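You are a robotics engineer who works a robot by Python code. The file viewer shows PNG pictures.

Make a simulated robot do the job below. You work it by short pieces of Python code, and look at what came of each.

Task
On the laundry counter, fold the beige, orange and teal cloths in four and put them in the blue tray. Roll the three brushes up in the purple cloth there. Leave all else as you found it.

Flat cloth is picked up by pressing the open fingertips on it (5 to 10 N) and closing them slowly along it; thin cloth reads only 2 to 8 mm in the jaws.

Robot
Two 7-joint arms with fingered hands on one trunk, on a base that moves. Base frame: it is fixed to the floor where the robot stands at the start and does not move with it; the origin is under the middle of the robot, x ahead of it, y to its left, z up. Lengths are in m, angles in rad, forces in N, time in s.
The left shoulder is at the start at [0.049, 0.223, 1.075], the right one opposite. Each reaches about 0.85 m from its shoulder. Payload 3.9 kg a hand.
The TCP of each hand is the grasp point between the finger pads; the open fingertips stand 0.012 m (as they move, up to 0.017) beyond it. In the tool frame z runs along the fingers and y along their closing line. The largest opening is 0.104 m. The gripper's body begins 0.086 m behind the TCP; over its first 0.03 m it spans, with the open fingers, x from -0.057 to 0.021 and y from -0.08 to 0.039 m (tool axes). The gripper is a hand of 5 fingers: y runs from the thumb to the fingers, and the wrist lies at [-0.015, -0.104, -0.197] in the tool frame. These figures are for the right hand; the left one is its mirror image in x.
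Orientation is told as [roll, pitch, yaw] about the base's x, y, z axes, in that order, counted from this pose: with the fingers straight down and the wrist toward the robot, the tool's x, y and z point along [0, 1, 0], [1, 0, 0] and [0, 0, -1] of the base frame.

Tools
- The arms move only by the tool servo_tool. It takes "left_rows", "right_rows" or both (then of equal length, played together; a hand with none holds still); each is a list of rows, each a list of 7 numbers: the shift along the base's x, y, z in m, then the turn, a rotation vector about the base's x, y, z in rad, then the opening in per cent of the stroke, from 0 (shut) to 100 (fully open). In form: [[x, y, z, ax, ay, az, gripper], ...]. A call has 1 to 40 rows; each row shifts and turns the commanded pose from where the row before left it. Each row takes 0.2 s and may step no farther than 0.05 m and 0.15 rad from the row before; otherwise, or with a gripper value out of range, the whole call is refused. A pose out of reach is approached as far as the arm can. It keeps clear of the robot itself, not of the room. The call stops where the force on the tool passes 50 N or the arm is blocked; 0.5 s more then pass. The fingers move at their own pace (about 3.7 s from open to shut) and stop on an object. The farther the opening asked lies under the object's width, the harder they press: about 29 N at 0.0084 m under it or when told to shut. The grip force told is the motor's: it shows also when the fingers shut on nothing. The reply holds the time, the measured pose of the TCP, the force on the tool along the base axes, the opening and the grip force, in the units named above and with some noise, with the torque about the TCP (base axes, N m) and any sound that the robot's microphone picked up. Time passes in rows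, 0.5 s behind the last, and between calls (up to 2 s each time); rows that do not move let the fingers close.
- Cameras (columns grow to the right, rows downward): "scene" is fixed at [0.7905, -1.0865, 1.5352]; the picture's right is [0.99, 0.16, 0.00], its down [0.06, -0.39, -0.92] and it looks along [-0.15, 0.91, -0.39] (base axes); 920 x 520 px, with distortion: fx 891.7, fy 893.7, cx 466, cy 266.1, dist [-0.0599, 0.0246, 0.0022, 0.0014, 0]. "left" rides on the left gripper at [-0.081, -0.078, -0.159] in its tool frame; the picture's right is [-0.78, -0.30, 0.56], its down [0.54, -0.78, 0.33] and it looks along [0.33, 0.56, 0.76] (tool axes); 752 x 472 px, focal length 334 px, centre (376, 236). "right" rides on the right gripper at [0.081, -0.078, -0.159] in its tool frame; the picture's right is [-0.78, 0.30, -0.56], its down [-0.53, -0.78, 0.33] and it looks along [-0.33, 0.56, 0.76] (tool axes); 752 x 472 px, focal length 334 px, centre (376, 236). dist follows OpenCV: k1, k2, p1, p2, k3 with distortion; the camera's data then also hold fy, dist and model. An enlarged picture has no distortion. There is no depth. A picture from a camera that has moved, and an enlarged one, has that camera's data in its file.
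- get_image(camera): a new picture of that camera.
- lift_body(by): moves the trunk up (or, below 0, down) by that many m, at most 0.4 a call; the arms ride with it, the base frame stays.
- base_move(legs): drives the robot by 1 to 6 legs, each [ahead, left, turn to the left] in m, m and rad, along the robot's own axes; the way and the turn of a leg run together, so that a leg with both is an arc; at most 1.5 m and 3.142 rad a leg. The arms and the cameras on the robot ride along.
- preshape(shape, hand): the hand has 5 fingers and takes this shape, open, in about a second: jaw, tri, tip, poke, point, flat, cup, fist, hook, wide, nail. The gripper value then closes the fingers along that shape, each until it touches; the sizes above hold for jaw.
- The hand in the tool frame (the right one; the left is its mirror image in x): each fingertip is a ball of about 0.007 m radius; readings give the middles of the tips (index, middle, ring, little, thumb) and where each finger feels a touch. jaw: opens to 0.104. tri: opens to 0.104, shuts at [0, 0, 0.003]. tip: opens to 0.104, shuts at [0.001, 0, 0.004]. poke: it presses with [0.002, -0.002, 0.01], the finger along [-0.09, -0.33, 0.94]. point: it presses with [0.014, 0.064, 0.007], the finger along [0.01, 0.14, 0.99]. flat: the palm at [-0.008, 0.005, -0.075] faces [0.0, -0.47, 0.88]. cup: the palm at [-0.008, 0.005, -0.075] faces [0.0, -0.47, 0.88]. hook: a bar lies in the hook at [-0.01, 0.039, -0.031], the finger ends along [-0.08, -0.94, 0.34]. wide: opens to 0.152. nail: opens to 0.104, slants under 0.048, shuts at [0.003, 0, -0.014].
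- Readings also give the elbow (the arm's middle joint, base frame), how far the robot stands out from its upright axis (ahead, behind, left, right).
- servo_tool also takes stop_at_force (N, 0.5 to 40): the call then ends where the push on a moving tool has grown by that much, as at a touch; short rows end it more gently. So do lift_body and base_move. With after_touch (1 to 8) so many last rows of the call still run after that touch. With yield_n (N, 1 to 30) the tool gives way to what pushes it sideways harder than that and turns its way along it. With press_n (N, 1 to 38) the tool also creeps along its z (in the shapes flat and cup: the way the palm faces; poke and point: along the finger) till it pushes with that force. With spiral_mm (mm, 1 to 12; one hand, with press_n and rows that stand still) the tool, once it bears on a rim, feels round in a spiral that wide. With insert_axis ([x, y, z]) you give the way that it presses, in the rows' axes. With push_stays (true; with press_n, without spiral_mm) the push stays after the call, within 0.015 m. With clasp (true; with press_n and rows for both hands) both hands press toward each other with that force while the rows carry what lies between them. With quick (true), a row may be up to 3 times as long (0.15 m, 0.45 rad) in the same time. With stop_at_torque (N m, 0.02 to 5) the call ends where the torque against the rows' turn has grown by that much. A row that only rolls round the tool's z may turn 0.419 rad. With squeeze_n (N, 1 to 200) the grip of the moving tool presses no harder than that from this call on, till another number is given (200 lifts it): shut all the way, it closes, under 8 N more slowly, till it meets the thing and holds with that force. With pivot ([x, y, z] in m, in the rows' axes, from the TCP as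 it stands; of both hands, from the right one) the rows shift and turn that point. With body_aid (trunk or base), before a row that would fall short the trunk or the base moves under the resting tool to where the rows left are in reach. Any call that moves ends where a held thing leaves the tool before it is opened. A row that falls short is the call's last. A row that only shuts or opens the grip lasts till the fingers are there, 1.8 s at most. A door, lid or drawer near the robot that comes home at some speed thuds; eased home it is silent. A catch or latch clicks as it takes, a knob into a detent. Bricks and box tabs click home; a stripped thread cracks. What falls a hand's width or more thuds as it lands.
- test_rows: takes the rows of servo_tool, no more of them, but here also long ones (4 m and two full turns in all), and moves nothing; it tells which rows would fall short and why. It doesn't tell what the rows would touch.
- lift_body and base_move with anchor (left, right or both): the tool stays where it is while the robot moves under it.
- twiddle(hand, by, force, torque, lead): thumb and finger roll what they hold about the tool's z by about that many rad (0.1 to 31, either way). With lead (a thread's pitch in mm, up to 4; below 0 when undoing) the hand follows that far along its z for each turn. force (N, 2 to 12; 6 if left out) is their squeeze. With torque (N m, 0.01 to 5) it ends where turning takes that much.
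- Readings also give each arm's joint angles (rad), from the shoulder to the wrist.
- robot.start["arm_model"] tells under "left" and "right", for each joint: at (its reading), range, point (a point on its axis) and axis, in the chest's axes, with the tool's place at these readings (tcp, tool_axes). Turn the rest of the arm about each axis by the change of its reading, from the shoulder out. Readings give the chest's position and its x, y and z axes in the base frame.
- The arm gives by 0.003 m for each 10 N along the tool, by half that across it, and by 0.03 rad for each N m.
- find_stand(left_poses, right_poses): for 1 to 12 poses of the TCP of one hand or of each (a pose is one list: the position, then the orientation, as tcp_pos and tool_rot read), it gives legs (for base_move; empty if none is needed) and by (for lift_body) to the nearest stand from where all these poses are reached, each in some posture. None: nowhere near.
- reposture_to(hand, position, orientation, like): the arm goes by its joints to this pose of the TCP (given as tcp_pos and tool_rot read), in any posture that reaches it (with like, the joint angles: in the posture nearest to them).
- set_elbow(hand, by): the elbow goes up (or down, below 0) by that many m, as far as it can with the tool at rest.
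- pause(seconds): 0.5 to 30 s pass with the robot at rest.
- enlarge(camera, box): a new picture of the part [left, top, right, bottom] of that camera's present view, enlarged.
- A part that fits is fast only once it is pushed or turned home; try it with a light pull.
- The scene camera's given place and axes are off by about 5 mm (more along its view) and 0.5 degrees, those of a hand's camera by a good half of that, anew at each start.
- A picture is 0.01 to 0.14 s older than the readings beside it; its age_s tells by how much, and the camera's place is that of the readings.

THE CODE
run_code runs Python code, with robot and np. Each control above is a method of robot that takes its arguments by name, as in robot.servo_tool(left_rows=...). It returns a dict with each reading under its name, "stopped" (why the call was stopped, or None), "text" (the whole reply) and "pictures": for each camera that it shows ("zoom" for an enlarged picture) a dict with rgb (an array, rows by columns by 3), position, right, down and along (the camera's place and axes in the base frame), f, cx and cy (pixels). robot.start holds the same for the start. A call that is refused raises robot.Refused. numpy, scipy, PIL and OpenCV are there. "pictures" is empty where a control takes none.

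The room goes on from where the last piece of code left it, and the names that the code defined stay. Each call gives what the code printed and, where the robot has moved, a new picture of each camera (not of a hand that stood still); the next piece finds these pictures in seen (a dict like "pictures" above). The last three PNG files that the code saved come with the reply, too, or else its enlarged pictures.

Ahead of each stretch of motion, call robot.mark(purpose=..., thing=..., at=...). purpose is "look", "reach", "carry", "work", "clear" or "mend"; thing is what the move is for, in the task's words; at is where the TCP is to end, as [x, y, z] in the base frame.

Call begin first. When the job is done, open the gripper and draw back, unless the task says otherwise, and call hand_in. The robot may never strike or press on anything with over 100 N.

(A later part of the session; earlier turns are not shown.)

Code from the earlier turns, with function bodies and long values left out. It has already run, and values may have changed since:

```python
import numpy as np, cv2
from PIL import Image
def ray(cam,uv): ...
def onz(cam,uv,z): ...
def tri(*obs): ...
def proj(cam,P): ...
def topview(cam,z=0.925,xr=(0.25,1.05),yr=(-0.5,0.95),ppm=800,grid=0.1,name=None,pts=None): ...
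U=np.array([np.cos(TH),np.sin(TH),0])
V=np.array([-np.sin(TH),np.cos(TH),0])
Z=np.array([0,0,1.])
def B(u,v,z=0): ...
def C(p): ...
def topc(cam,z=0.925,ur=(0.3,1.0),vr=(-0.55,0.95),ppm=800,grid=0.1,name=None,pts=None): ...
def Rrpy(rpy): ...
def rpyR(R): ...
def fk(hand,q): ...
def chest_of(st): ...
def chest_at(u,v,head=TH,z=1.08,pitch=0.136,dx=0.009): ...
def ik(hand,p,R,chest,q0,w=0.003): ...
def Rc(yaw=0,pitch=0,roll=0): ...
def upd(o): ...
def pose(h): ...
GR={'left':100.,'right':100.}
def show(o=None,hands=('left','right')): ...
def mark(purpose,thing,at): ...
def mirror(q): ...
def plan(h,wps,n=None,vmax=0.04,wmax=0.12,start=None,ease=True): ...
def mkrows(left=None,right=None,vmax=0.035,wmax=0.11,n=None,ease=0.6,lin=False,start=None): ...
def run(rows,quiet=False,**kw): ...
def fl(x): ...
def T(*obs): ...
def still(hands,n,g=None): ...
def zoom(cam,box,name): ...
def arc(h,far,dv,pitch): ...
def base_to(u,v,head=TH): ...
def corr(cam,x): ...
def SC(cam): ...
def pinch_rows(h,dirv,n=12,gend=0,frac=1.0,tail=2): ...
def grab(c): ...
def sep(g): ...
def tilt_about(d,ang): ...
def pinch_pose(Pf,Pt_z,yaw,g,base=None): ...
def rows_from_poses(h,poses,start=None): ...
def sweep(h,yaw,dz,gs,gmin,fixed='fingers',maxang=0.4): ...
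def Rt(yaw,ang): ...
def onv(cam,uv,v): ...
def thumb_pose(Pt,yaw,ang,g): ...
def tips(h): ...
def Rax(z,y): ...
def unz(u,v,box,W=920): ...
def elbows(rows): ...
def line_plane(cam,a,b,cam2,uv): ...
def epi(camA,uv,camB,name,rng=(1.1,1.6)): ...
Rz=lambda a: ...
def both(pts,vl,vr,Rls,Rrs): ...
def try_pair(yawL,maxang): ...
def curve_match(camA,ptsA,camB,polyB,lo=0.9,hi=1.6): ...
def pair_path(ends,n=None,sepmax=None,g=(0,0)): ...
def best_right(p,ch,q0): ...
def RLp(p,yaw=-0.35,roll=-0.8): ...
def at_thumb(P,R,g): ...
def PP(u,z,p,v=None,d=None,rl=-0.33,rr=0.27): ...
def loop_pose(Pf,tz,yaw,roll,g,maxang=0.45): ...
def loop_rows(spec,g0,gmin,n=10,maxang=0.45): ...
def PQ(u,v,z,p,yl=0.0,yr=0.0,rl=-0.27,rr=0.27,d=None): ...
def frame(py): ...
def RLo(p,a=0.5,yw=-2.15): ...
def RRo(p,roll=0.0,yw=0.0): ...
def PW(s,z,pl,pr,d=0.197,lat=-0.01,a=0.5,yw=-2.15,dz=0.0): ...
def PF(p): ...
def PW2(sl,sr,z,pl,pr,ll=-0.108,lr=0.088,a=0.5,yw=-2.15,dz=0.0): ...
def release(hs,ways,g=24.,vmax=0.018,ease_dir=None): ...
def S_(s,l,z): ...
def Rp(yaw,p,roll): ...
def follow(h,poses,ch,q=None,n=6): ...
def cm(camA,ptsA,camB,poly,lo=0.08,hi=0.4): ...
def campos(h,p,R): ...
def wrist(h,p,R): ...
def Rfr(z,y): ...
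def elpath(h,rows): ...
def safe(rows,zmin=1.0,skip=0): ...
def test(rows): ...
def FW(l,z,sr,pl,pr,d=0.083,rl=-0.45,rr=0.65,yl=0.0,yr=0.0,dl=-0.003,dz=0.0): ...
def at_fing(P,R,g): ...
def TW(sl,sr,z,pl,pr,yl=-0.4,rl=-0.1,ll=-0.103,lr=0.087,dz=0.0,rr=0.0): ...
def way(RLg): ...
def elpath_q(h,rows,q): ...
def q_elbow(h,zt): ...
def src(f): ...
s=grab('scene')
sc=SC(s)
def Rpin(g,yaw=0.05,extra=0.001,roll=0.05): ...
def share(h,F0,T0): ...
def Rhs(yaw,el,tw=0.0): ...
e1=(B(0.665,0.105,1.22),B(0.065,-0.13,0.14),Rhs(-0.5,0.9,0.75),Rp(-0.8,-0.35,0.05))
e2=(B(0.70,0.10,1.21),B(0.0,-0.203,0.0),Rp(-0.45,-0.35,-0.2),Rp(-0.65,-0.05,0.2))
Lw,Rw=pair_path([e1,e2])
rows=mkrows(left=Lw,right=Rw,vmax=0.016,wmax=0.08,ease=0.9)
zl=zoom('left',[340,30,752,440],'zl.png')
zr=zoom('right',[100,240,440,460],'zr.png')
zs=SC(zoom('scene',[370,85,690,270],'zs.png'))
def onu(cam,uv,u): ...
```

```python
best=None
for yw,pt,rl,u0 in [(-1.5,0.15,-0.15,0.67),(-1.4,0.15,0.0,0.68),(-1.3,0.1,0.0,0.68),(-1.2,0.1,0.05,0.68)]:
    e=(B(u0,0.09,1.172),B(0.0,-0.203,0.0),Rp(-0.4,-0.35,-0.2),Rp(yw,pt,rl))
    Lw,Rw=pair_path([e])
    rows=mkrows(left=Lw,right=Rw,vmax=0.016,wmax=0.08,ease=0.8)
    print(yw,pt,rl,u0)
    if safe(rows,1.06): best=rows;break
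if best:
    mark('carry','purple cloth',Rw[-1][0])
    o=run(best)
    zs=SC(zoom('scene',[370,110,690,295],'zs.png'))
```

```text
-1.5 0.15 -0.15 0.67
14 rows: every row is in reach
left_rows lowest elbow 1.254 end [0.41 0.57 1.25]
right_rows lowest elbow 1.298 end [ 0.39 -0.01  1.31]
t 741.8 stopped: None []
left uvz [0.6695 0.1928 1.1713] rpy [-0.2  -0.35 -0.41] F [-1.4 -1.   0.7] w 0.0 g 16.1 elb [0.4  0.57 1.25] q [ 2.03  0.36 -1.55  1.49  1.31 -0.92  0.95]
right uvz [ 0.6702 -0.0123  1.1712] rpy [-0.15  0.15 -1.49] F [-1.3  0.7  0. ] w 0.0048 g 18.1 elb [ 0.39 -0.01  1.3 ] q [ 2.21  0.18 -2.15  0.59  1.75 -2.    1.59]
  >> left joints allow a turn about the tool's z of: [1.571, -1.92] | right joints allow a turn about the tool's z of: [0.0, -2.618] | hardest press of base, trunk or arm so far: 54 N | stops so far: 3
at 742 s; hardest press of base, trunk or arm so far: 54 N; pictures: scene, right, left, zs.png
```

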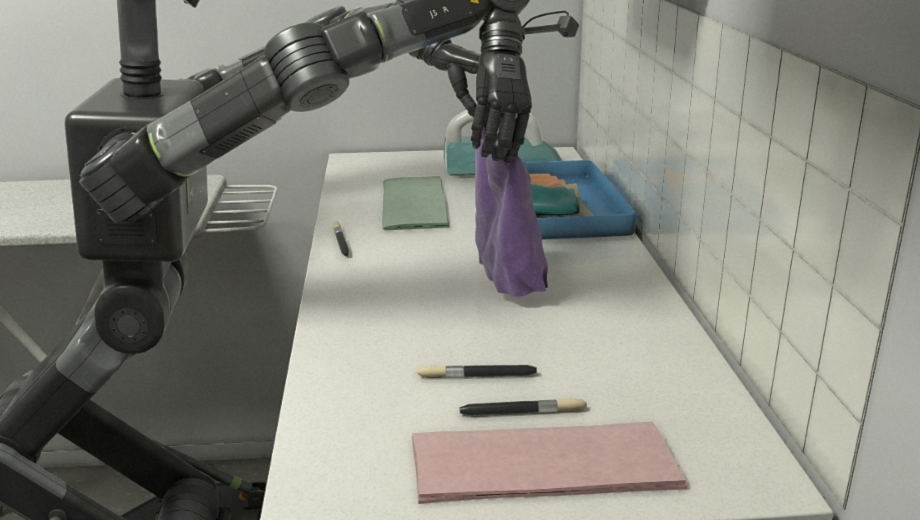

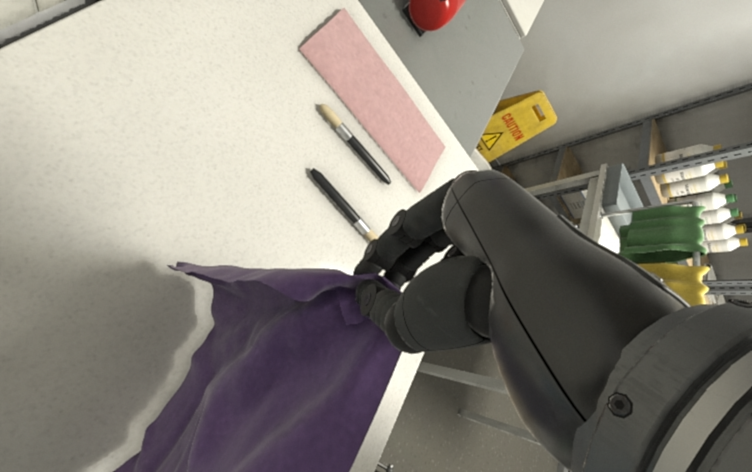

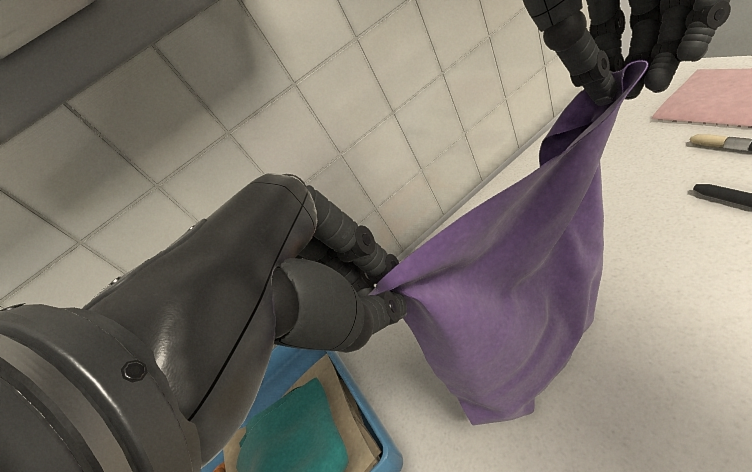

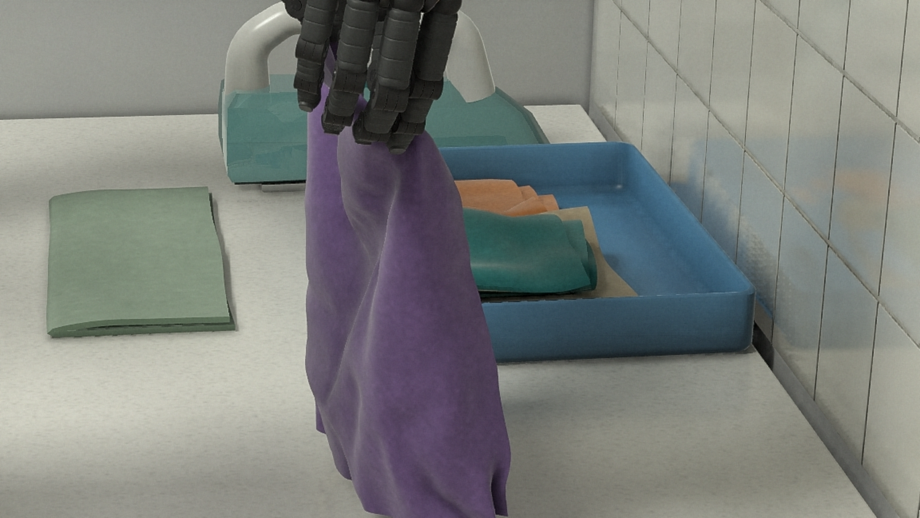

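```python
dv=B(0.0,-0.205,0.0)
ends=[(B(0.682,0.09,1.14),dv,Rp(-0.4,-0.35,-0.2),Rp(-1.47,0.15,-0.13)),
      (B(0.635,0.085,1.10),dv,Rp(-0.38,-0.37,-0.22),Rp(-1.42,0.18,-0.1)),
      (B(0.555,0.075,1.035),dv,Rp(-0.35,-0.38,-0.25),Rp(-1.35,0.22,-0.05))]
Lw,Rw=pair_path(ends)
rows=mkrows(left=Lw,right=Rw,vmax=0.016,wmax=0.08,ease=0.8)
mark('work','purple cloth',Rw[-1][0])
if safe(rows,1.06):
    o=run(rows)
    zs=SC(zoom('scene',[340,170,660,355],'zs.png'))
```

```text
15 rows: every row is in reach
left_rows lowest elbow 1.186 end [0.42 0.6  1.19]
right_rows lowest elbow 1.297 end [ 0.32 -0.17  1.31]
t 748.0 stopped: None []
left uvz [0.5548 0.1764 1.0354] rpy [-0.25 -0.38 -0.35] F [-1.  -0.9  0.5] w 0.0 g 16.3 elb [0.41 0.6  1.19] q [ 1.83  0.44 -1.65  2.07  0.71 -1.08  1.63]
right uvz [ 0.555  -0.0273  1.0358] rpy [-0.05  0.22 -1.36] F [-0.7  0.7 -0.5] w 0.0048 g 18.4 elb [ 0.32 -0.18  1.29] q [ 2.33  0.73 -2.16  1.74  1.72 -1.7   2.16]
  >> left joints allow a turn about the tool's z of: [0.873, -1.92] | right joints allow a turn about the tool's z of: [1.396, -4.189] | hardest press of base, trunk or arm so far: 54 N | stops so far: 3
at 748 s; hardest press of base, trunk or arm so far: 54 N; pictures: scene, right, left, zs.png
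```

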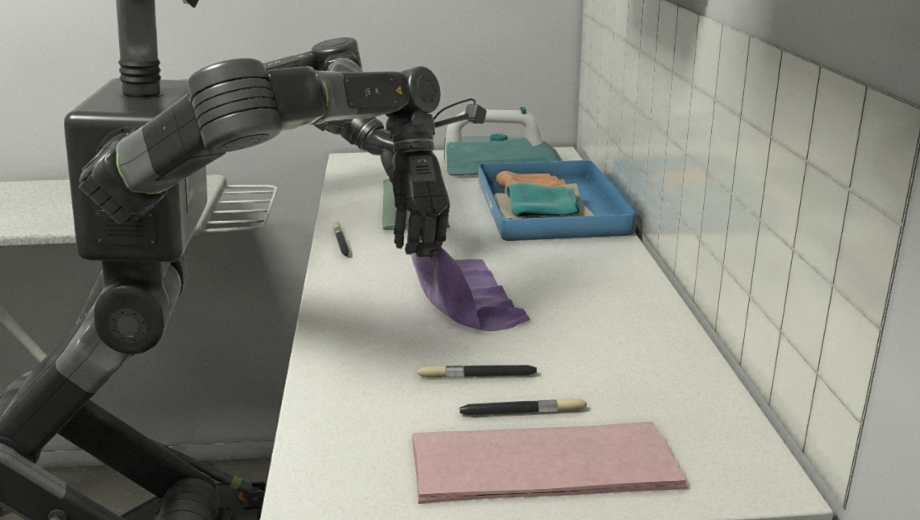

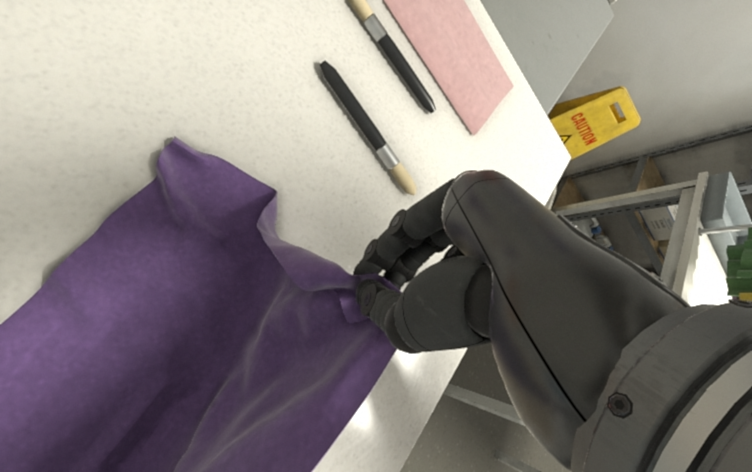

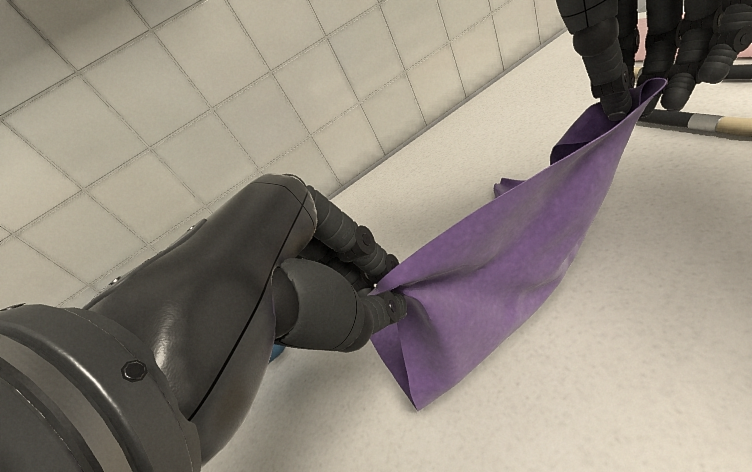

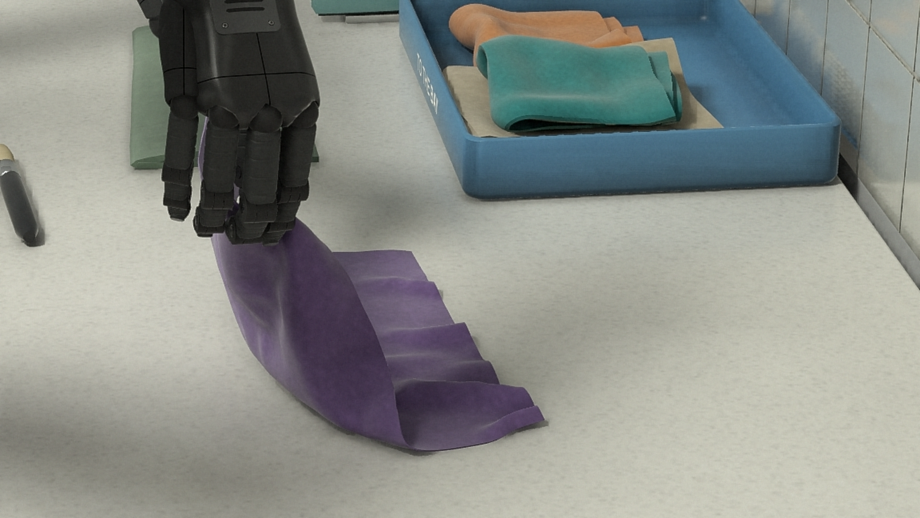

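```python
dv=B(0.0,-0.208,0.0)
ends=[(B(0.49,0.068,0.975),dv,Rp(-0.33,-0.38,-0.25),Rp(-1.3,0.25,0.05)),
      (B(0.45,0.065,0.941),dv,Rp(-0.3,-0.38,-0.22),Rp(-1.25,0.28,0.12))]
Lw,Rw=pair_path(ends)
rows=mkrows(left=Lw,right=Rw,vmax=0.016,wmax=0.08,ease=0.8)
mark('work','purple cloth',Rw[-1][0])
if safe(rows,1.06):
    o=run(rows,stop_at_force=8)
    print(tips('left'));print(tips('right'))
    zs=SC(zoom('scene',[290,200,610,385],'zs.png'))
```

```text
11 rows: every row is in reach
left_rows lowest elbow 1.127 end [0.44 0.54 1.13]
right_rows lowest elbow 1.236 end [ 0.25 -0.26  1.23]
t 754.6 stopped: None []
left uvz [0.45   0.1697 0.9408] rpy [-0.22 -0.38 -0.3 ] F [-0.9 -0.5  0.6] w 0.0 g 16.2 elb [0.43 0.55 1.13] q [ 1.62  0.28 -1.79  2.34  0.34 -1.5   1.94]
right uvz [ 0.4493 -0.0385  0.9406] rpy [ 0.12  0.29 -1.25] F [-0.5  1.1 -0.3] w 0.0048 g 18.1 elb [ 0.25 -0.26  1.21] q [ 2.21  1.15 -2.14  2.33  1.39 -1.58  2.43]
  >> left joints allow a turn about the tool's z of: [3.665, -1.222] | right joints allow a turn about the tool's z of: [1.047, -5.061] | hardest press of base, trunk or arm so far: 54 N | stops so far: 3
[[0.4507 0.1587 0.9401]
 [0.4554 0.1789 0.9351]
 [0.4612 0.1943 0.9347]
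 [0.4638 0.2117 0.9441]
 [0.4456 0.1692 0.9358]]
[[ 0.4579 -0.0466  0.9337]
 [ 0.4419 -0.0483  0.9341]
 [ 0.4252 -0.0515  0.9357]
 [ 0.41   -0.0617  0.9445]
 [ 0.4499 -0.0392  0.9405]]
at 755 s; hardest press of base, trunk or arm so far: 54 N; pictures: scene, right, left, zs.png
```

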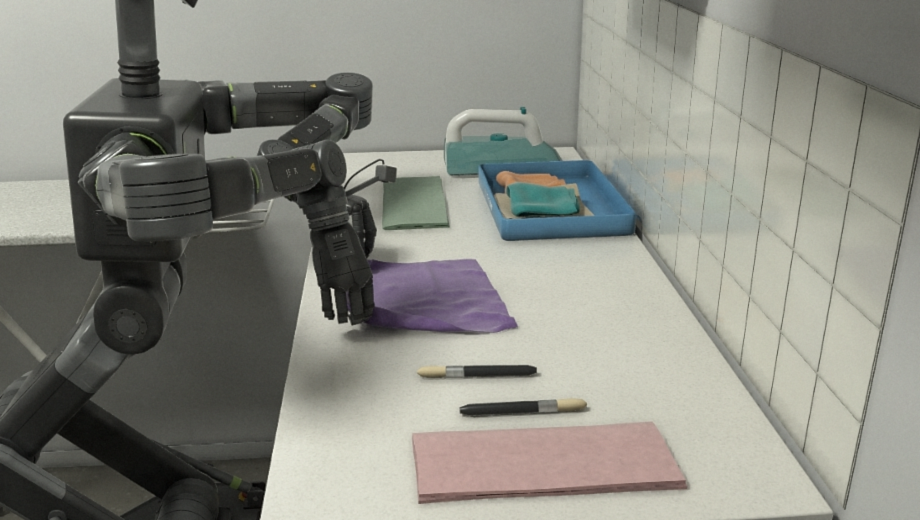

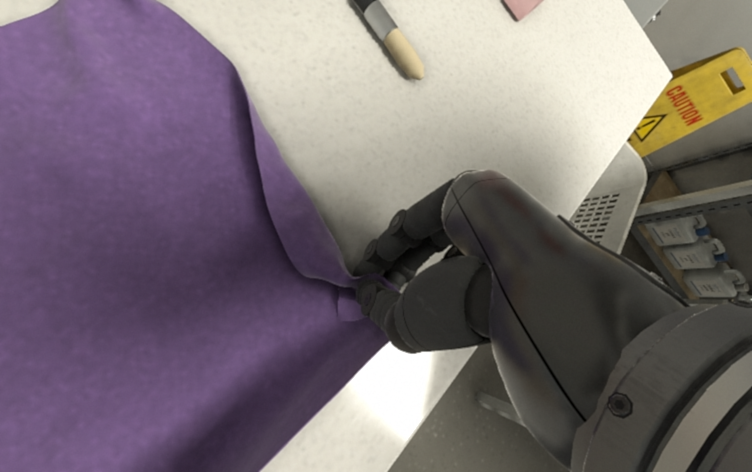

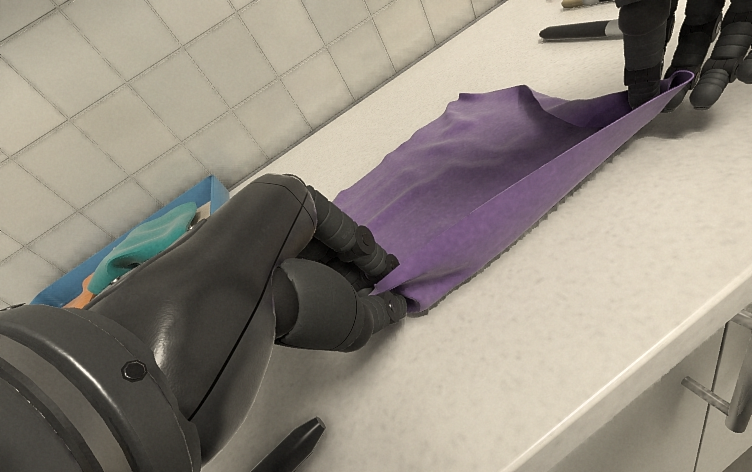

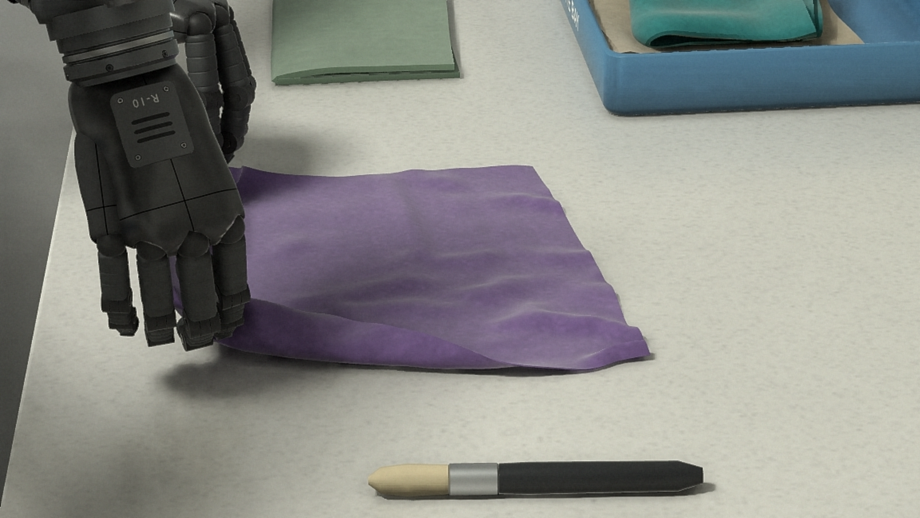

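```python
zb=SC(zoom('scene',[400,340,610,458],'zb.png'))
c=proj(sc,B(0.405,0.335,0.92));print(c)
zc=SC(zoom('scene',[c[0]-77,c[1]-43,c[0]+77,c[1]+43],'zc.png'))
l=grab('left');r=grab('right')
```

```text
[335.78766893 233.7310719 ]
at 755 s; hardest press of base, trunk or arm so far: 54 N; pictures: zb.png, zc.png
```

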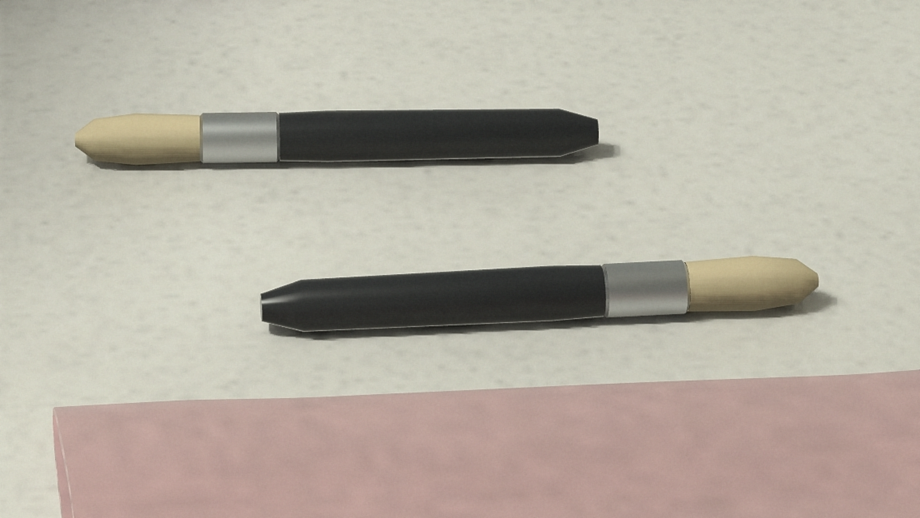

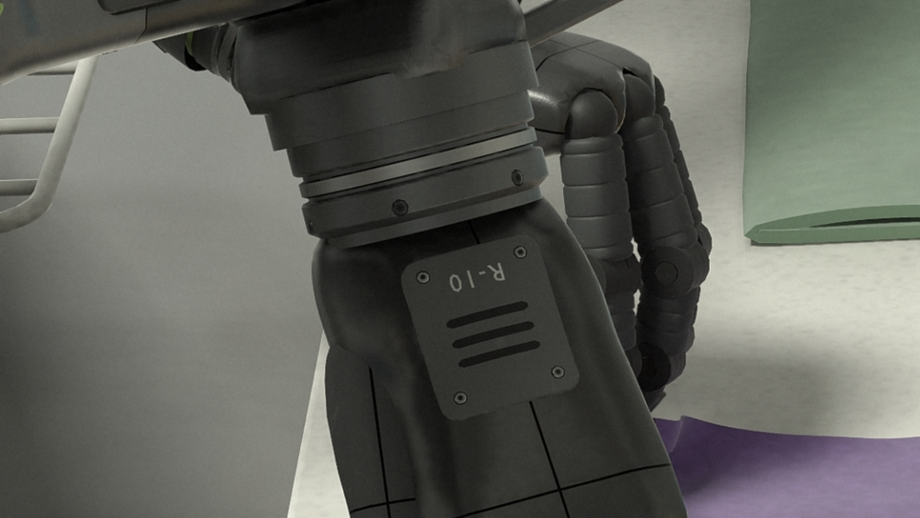

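```python
zB=0.918
b1=[onz(zb,p,zB) for p in [(76,144),(598,131)]];b2=[onz(zb,p,zB) for p in [(261,306),(818,280)]]
b3=[onz(sc,p,zB) for p in [(348.3,253.5),(335,222)]]
for b in (b1,b2,b3): print(np.round(C(b[0]),4),np.round(C(b[1]),4),round(np.linalg.norm(b[1]-b[0]),4))
dist=np.linalg.norm((b1[0]+b1[1])/2-zb['position']);print('diam',50/zb['f']*dist)
print('b3 end by left cam',np.round(C(onz(l,(322,422),zB)),4))
print('b1 tip by right cam',np.round(C(onz(r,(421,78),zB)),4))
print('b1 end by left cam',np.round(C(onz(l,(540,35),zB)),4))
Image.fromarray(s['rgb'][205:270,300:390]).resize((900,650),Image.BICUBIC).save('a.png')
```

```text
[ 0.5282 -0.188   0.918 ] [ 0.6901 -0.1974  0.918 ] 0.1621
[ 0.576 -0.285  0.918] [ 0.7384 -0.2887  0.918 ] 0.1625
[0.4296 0.2407 0.918 ] [0.4015 0.4025 0.918 ] 0.1642
diam 0.015612250737931684
b3 end by left cam [0.4256 0.2344 0.918 ]
b1 tip by right cam [ 0.5322 -0.1906  0.918 ]
b1 end by left cam [ 0.6886 -0.1955  0.918 ]
at 755 s; hardest press of base, trunk or arm so far: 54 N; pictures: a.png
```

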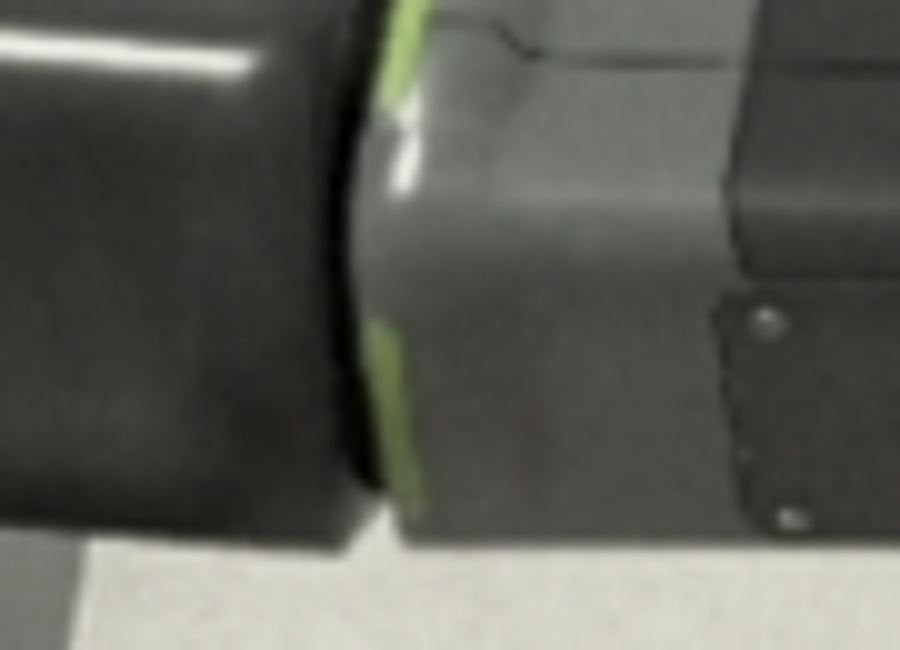

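```python
pl,Rl=pose('left');pr,Rr=pose('right')
R3=Rp(0.165,-0.05,-0.03);R1=Rp(-1.62,-0.05,0.03)
P3=B(0.4135,0.315,0.975);P1=B(0.612,-0.193,0.975)
wl=[(pl+B(-0.022,0.004,0.004),Rl,36),(pl+B(-0.035,0.03,0.04),Rp(-0.2,-0.25,-0.15),40),(B(0.415,0.29,0.995),Rp(0.1,-0.08,-0.05),40),(P3,R3,40)]
wr=[(pr+B(-0.004,-0.008,0.012),Rr,45),(pr+B(0.0,-0.03,0.055),Rp(-1.3,0.2,0.1),55),(B(0.585,-0.175,1.0),Rp(-1.55,0.0,0.05),44),(P1,R1,40)]
rows=release({'left':-U,'right':Z*0.5-V*0.5},dict(left=wl,right=wr),g=27.,vmax=0.022)
print(len(rows['left_rows']))
mark('reach','brushes',P1)
ok=safe(rows,1.06)
```

```text
18
18 rows: every row is in reach
left_rows lowest elbow 1.125 end [0.42 0.59 1.16]
right_rows lowest elbow 1.228 end [ 0.33 -0.2   1.23]
at 755 s; hardest press of base, trunk or arm so far: 54 N; pictures: scene
```

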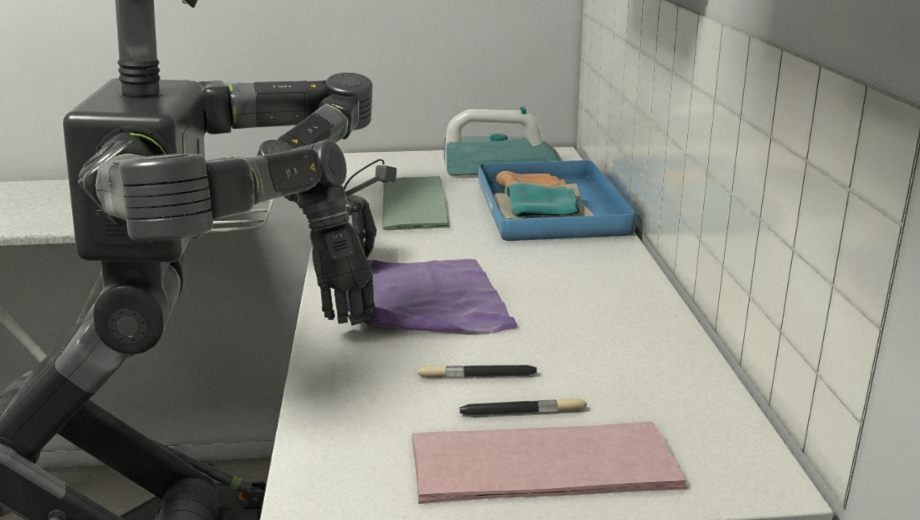

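```python
wl=[(pl+B(-0.022,0.004,0.004),Rl,36),(pl+B(-0.035,0.04,0.05),Rp(-0.15,-0.22,-0.13),40)]
wr=[(pr+B(-0.004,-0.008,0.012),Rr,45),(pr+B(0.01,-0.04,0.06),Rp(-1.33,0.18,0.1),55)]
rows=release({'left':-U,'right':Z*0.5-V*0.5},dict(left=wl,right=wr),g=27.,vmax=0.016)
mark('clear','purple cloth',wr[-1][0])
if safe(rows,1.06):
    o=run(rows)
    zs=SC(zoom('scene',[290,200,610,385],'zs.png'))
```

```text
9 rows: every row is in reach
left_rows lowest elbow 1.125 end [0.44 0.53 1.16]
right_rows lowest elbow 9 end [ 0.23 -0.27  1.22]
t 757.0 stopped: None []
left uvz [0.415  0.2096 0.9908] rpy [-0.13 -0.22 -0.15] F [-0.9 -1.   0.3] w 0.0416 g 0.0 elb [0.43 0.53 1.17] q [ 1.76  0.23 -1.56  2.42  0.83 -1.78  2.  ]
right uvz [ 0.4593 -0.0792  1.0012] rpy [ 0.1   0.18 -1.33] F [-0.7  0.7 -0.1] w 0.0552 g 0.0 elb [ 0.23 -0.27  1.22] q [ 2.34  1.17 -2.08  2.25  1.46 -1.79  2.35]
  >> left joints allow a turn about the tool's z of: [4.712, -1.047] | right joints allow a turn about the tool's z of: [0.873, -5.061] | hardest press of base, trunk or arm so far: 54 N | stops so far: 3
at 757 s; hardest press of base, trunk or arm so far: 54 N; pictures: scene, right, left, zs.png
```

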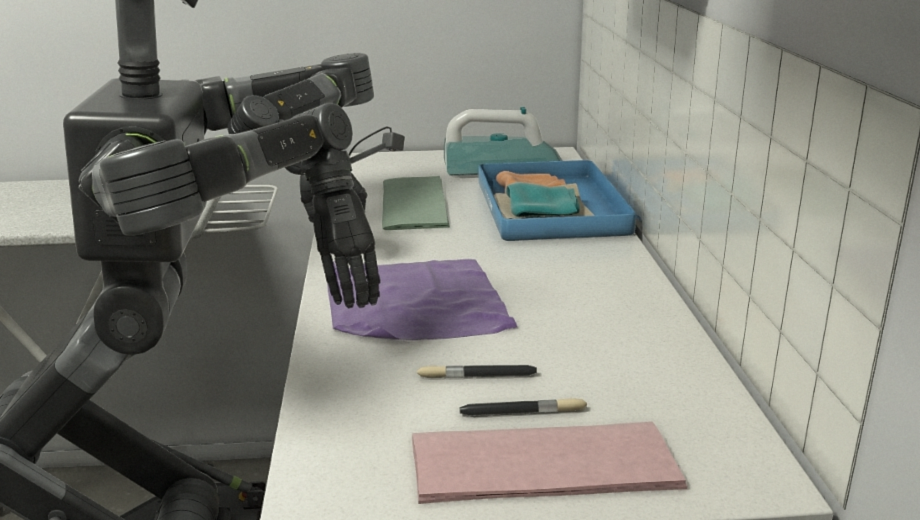

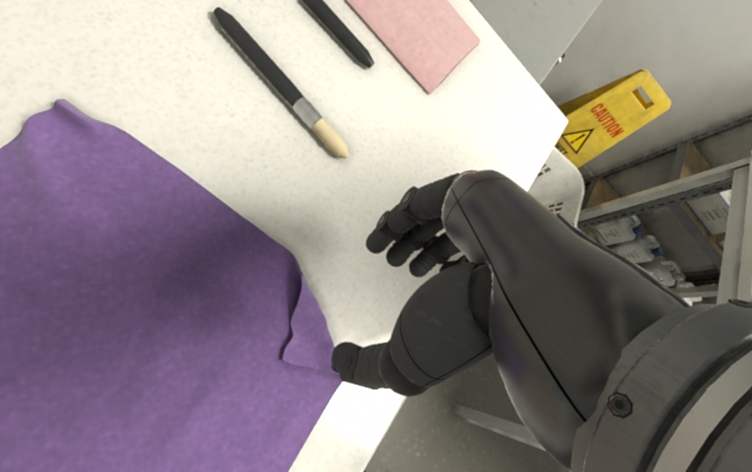

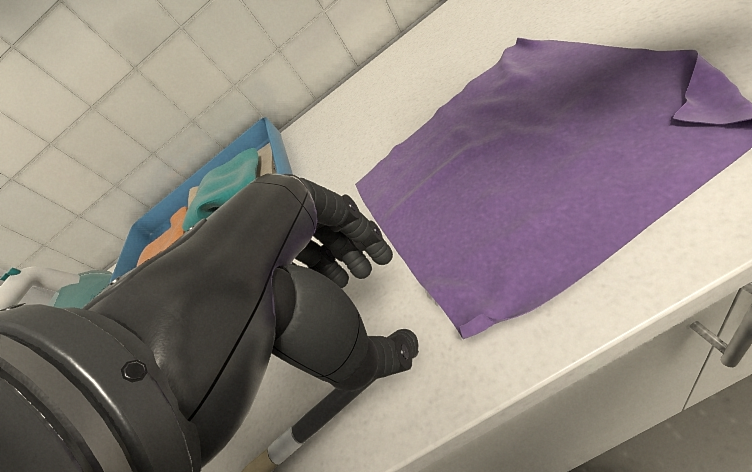

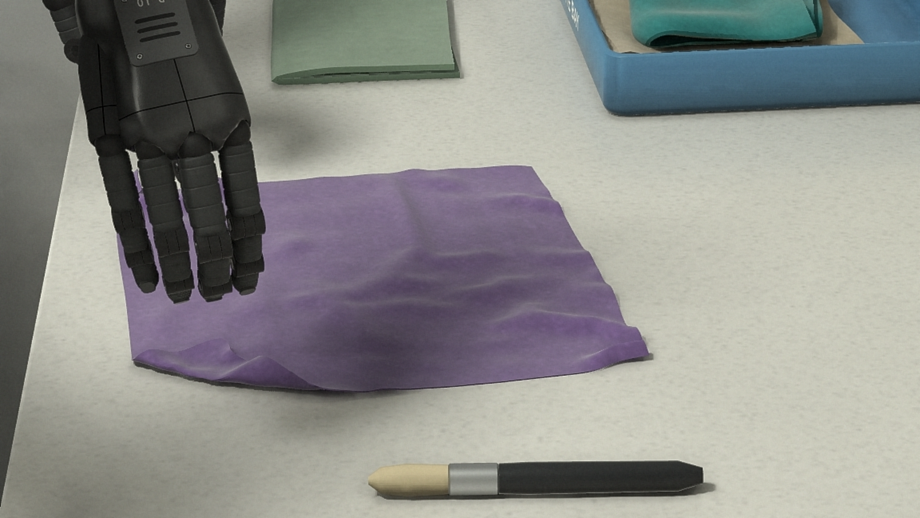

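```python
l=seen['left'];r=seen['right'];sc=SC(seen['scene'])
a=topc(l,z=0.912,ur=(0.36,0.76),vr=(-0.16,0.26),ppm=1500,grid=0.05)
b=topc(r,z=0.912,ur=(0.36,0.76),vr=(-0.16,0.26),ppm=1500,grid=0.05)
Image.fromarray(np.hstack([a,b])).save('t.png')
zl=zoom('left',[632,30,752,160],'zl.png');zr=zoom('right',[240,235,400,400],'zr.png')
```

```text
at 757 s; hardest press of base, trunk or arm so far: 54 N; pictures: t.png, zl.png, zr.png
```

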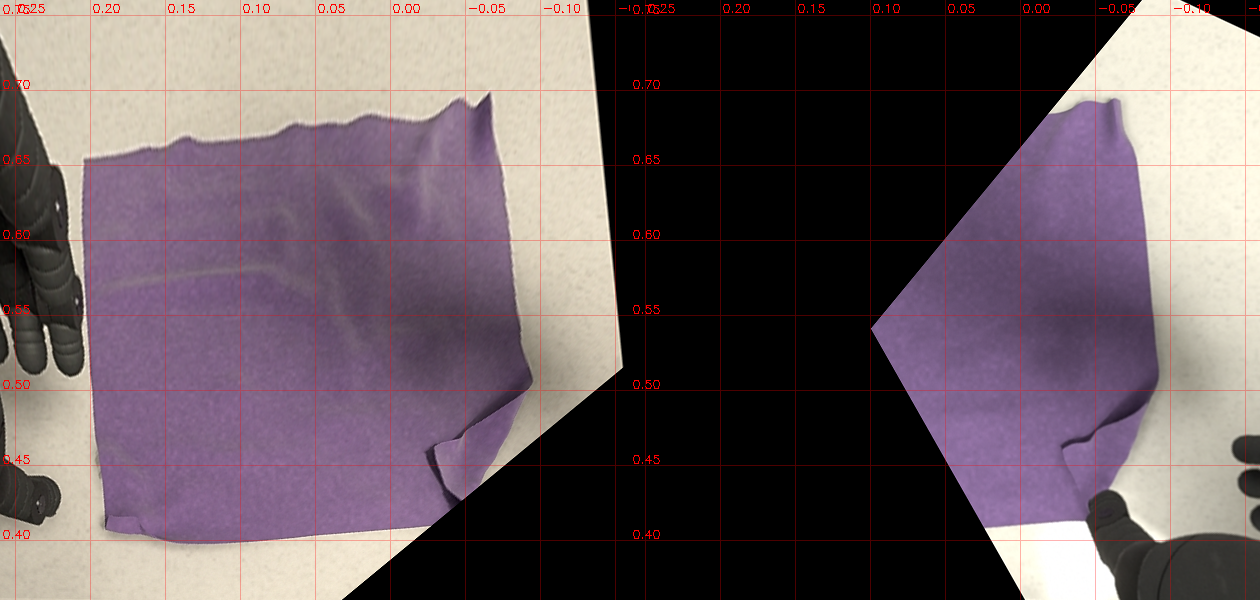

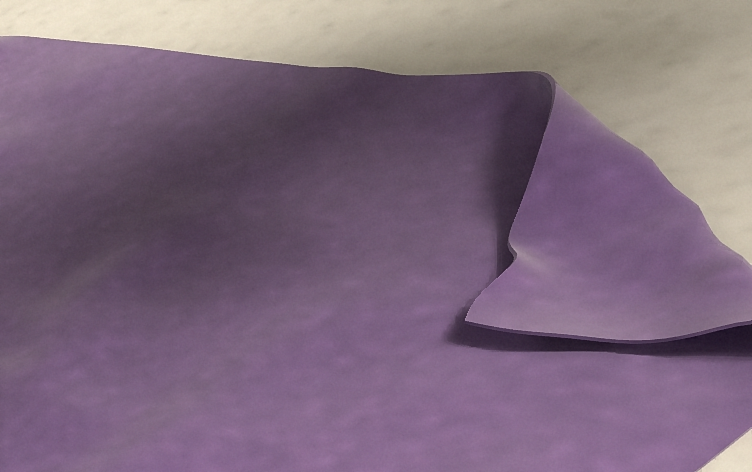

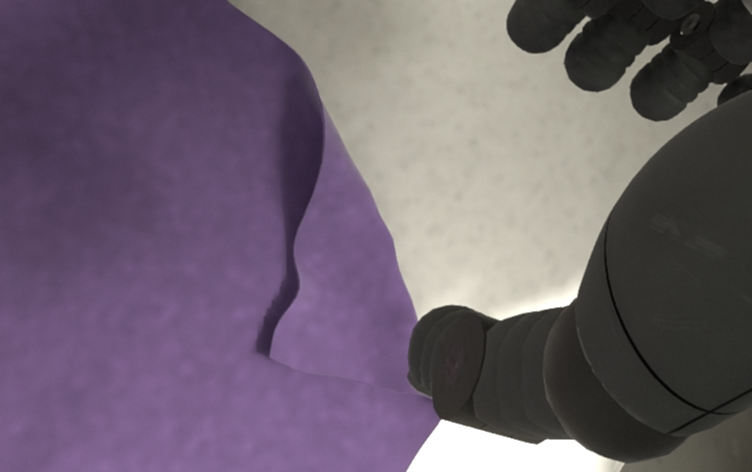

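```python
print('b3',[np.round(C(onz(l,p,0.918)),4) for p in [(345,397),(283,448)]])
Rs=Rp(-1.6,-0.22,0.0);g=36
wr=[at_thumb(B(0.484,-0.024,0.945),Rs,g),at_thumb(B(0.482,-0.027,0.9215),Rs,g)]
R3=Rp(0.165,-0.05,-0.03);P3=B(0.4135,0.315,0.975)
r1=mkrows(left=[(B(0.415,0.28,0.995),Rp(0.08,-0.1,-0.05),40),(P3,R3,40)],right=wr,vmax=0.016,wmax=0.08,ease=0.8)
st={'right':wr[-1][:2]};old=dict(GR);GR['right']=g
wr2=[at_thumb(B(0.458,-0.07,0.921),Rs,g),at_thumb(B(0.432,-0.118,0.922),Rs,g),at_thumb(B(0.44,-0.135,0.96),Rs,g)]
r2=mkrows(right=wr2,vmax=0.012,ease=0.5,start=st);GR.update(old)
rows={'right_rows':r1['right_rows']+r2['right_rows'],'left_rows':r1['left_rows']+[[0,0,0,0,0,0,40.]]*len(r2['right_rows'])}
mark('work','purple cloth',wr2[-1][0])
if safe(rows,1.06):
    o=run(rows)
    zs=SC(zoom('scene',[290,200,610,385],'zs.png'))
```

```text
b3 [array([0.4159, 0.2877, 0.918 ]), array([0.4089, 0.3489, 0.918 ])]
25 rows: every row is in reach
right_rows lowest elbow 1.223 end [ 0.26 -0.25  1.24]
left_rows lowest elbow 1.165 end [0.42 0.6  1.17]
t 762.4 stopped: None []
right uvz [ 0.4393 -0.1591  0.9678] rpy [ 0.   -0.21 -1.59] F [-1.1  0.7 -0.1] w 0.0384 g 0.3 elb [ 0.26 -0.24  1.24] q [ 2.35  1.03 -2.41  2.22  1.31 -1.96  2.6 ]
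left uvz [0.4135 0.3145 0.9757] rpy [-0.04 -0.05  0.17] F [-1.  -1.1  0.3] w 0.0416 g 0.1 elb [0.4  0.59 1.24] q [ 1.99  0.43 -1.73  2.48  1.18 -1.7   2.22]
  >> left joints allow a turn about the tool's z of: [0.0, -0.873] | right joints allow a turn about the tool's z of: [0.349, -5.411] | hardest press of base, trunk or arm so far: 54 N | stops so far: 3
at 762 s; hardest press of base, trunk or arm so far: 54 N; pictures: scene, right, left, zs.png
```

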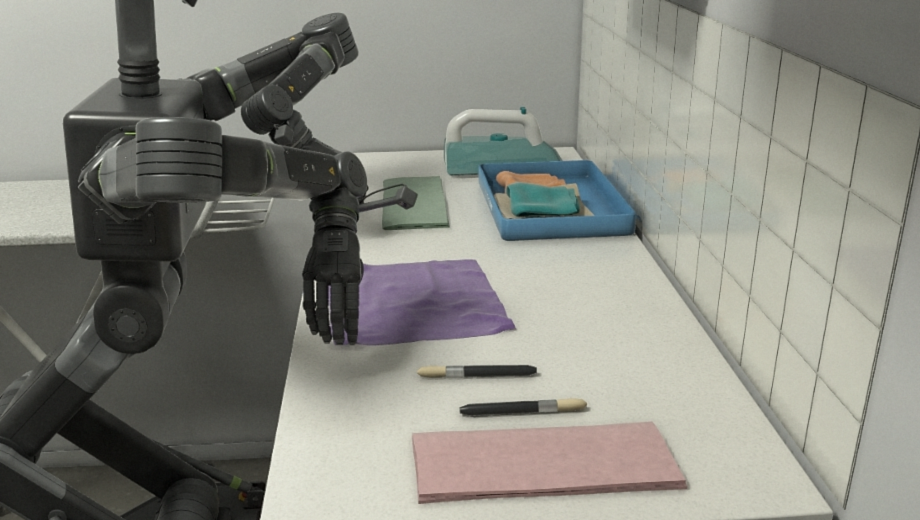

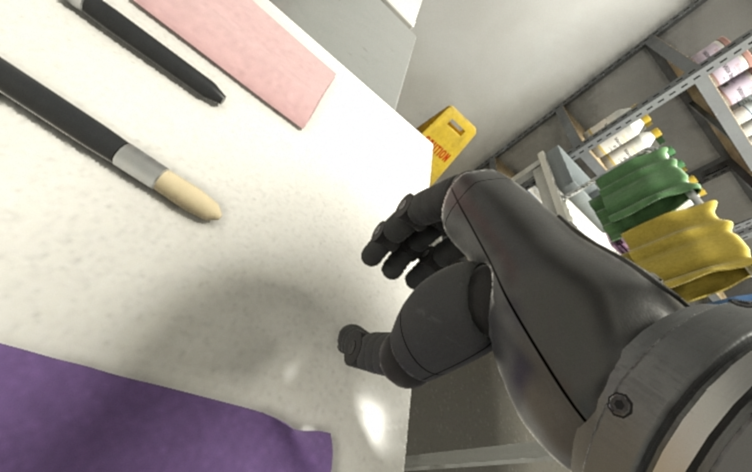

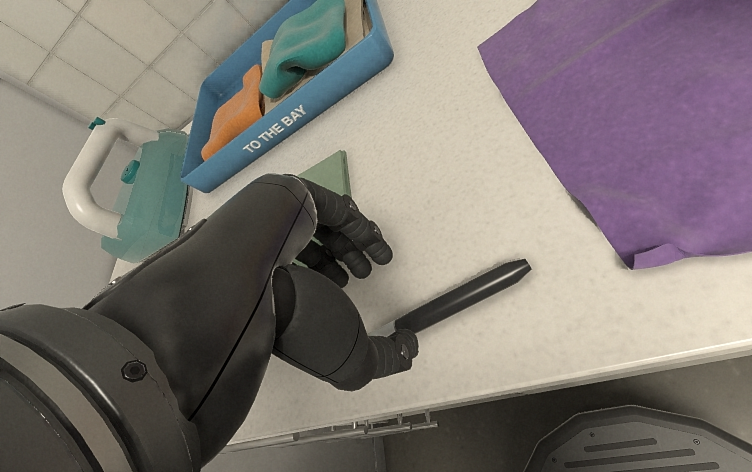

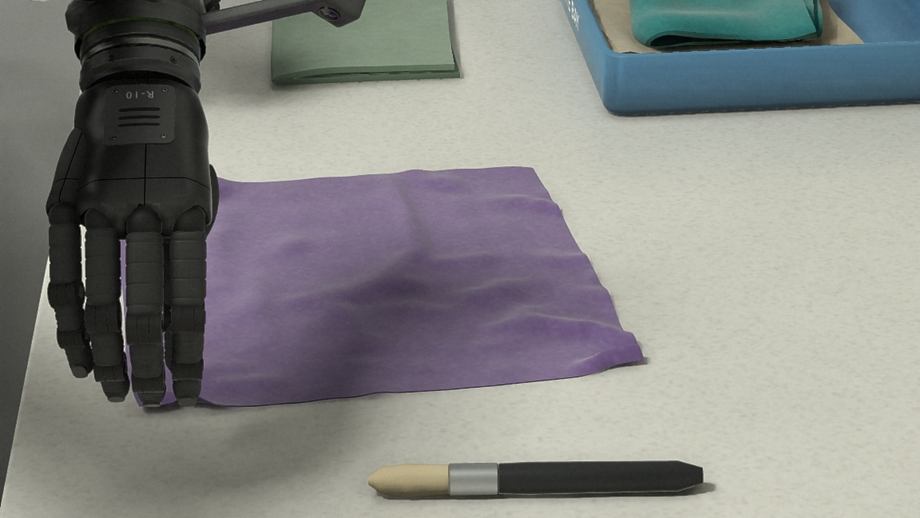

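```python
l=seen['left'];r=seen['right']
e3=[onz(l,p,0.918) for p in [(531,266),(398,327)]];print([np.round(C(p),4) for p in e3])
e1=[onz(r,p,0.918) for p in [(222,213),(0,76)]];print([np.round(C(p),4) for p in e1])
e2=[onz(r,p,0.918) for p in [(224,99),(85,5)]];print([np.round(C(p),4) for p in e2])
print('cloth',[np.round(C(onz(l,p,0.911)),4) for p in [(477,47),(630,268),(700,256),(750,253)]],[np.round(C(onz(r,p,0.911)),4) for p in [(331,433),(0,343),(330,470)]])
d3=(e3[1]-e3[0])/np.linalg.norm(e3[1]-e3[0]);c3=e3[0]+0.081*d3;print(np.round(C(c3),4),np.round(C(d3),3))
```

```text
[array([0.4241, 0.2373, 0.918 ]), array([0.4137, 0.3366, 0.918 ])]
[array([ 0.5325, -0.1961,  0.918 ]), array([ 0.6591, -0.201 ,  0.918 ])]
[array([ 0.5814, -0.2959,  0.918 ]), array([ 0.6818, -0.292 ,  0.918 ])]
cloth [array([0.6535, 0.2038, 0.911 ]), array([0.4068, 0.1908, 0.911 ]), array([0.402 , 0.1613, 0.911 ]), array([0.3966, 0.1443, 0.911 ])] [array([ 0.4142, -0.102 ,  0.911 ]), array([ 0.571 , -0.0902,  0.911 ]), array([ 0.4096, -0.0847,  0.911 ])]
[0.4156 0.3178 0.918 ] [-0.105  0.994  0.   ]
at 762 s; hardest press of base, trunk or arm so far: 54 N; pictures: none, as the robot has not moved
```

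```python
R3=Rp(0.105,-0.04,-0.04);R1=Rp(-1.61,-0.04,0.04)
G3=B(0.416,0.313,0.9248);G1=B(0.617,-0.1965,0.9248)
wl=[(G3+0.03*Z,R3,36),(G3+0.015*Z,R3,35),(G3,R3,34)]
wr=[(B(0.56,-0.19,0.972),Rp(-1.6,-0.1,0.03),36),(G1+0.025*Z-0.004*U,R1,35),(G1,R1,34)]
rows=mkrows(left=wl,right=wr,vmax=0.02,ease=0.9)
mark('reach','brushes',G1)
if safe(rows,1.06):
    o=run(rows)
    print(tips('left'));print(tips('right'))
```

```text
13 rows: every row is in reach
left_rows lowest elbow 1.204 end [0.41 0.59 1.2 ]
right_rows lowest elbow 1.222 end [ 0.34 -0.2   1.22]
t 765.5 stopped: None []
left uvz [0.4161 0.3131 0.9247] rpy [-0.04 -0.05  0.11] F [-0.8 -0.8  0.7] w 0.0358 g 0.1 elb [0.41 0.59 1.2 ] q [ 1.87  0.42 -1.85  2.49  0.97 -1.67  2.22]
right uvz [ 0.6178 -0.1972  0.9248] rpy [ 0.04 -0.04 -1.61] F [-0.9  1.  -0.2] w 0.0356 g 0.0 elb [ 0.34 -0.2   1.21] q [ 2.01  0.83 -2.22  1.46  1.27 -1.61  2.21]
  >> left joints allow a turn about the tool's z of: [0.0, -0.873] | right joints allow a turn about the tool's z of: [1.396, -3.665] | hardest press of base, trunk or arm so far: 54 N | stops so far: 3
[[0.4412 0.3101 0.922 ]
 [0.4405 0.3262 0.9217]
 [0.4388 0.3436 0.9251]
 [0.4377 0.3583 0.9362]
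 [0.39   0.3094 0.9205]]
[[ 0.6235 -0.2209  0.9225]
 [ 0.6061 -0.2219  0.9218]
 [ 0.5896 -0.2222  0.9253]
 [ 0.5735 -0.2225  0.9361]
 [ 0.6188 -0.1722  0.9201]]
at 765 s; hardest press of base, trunk or arm so far: 54 N; pictures: scene, right, left
```

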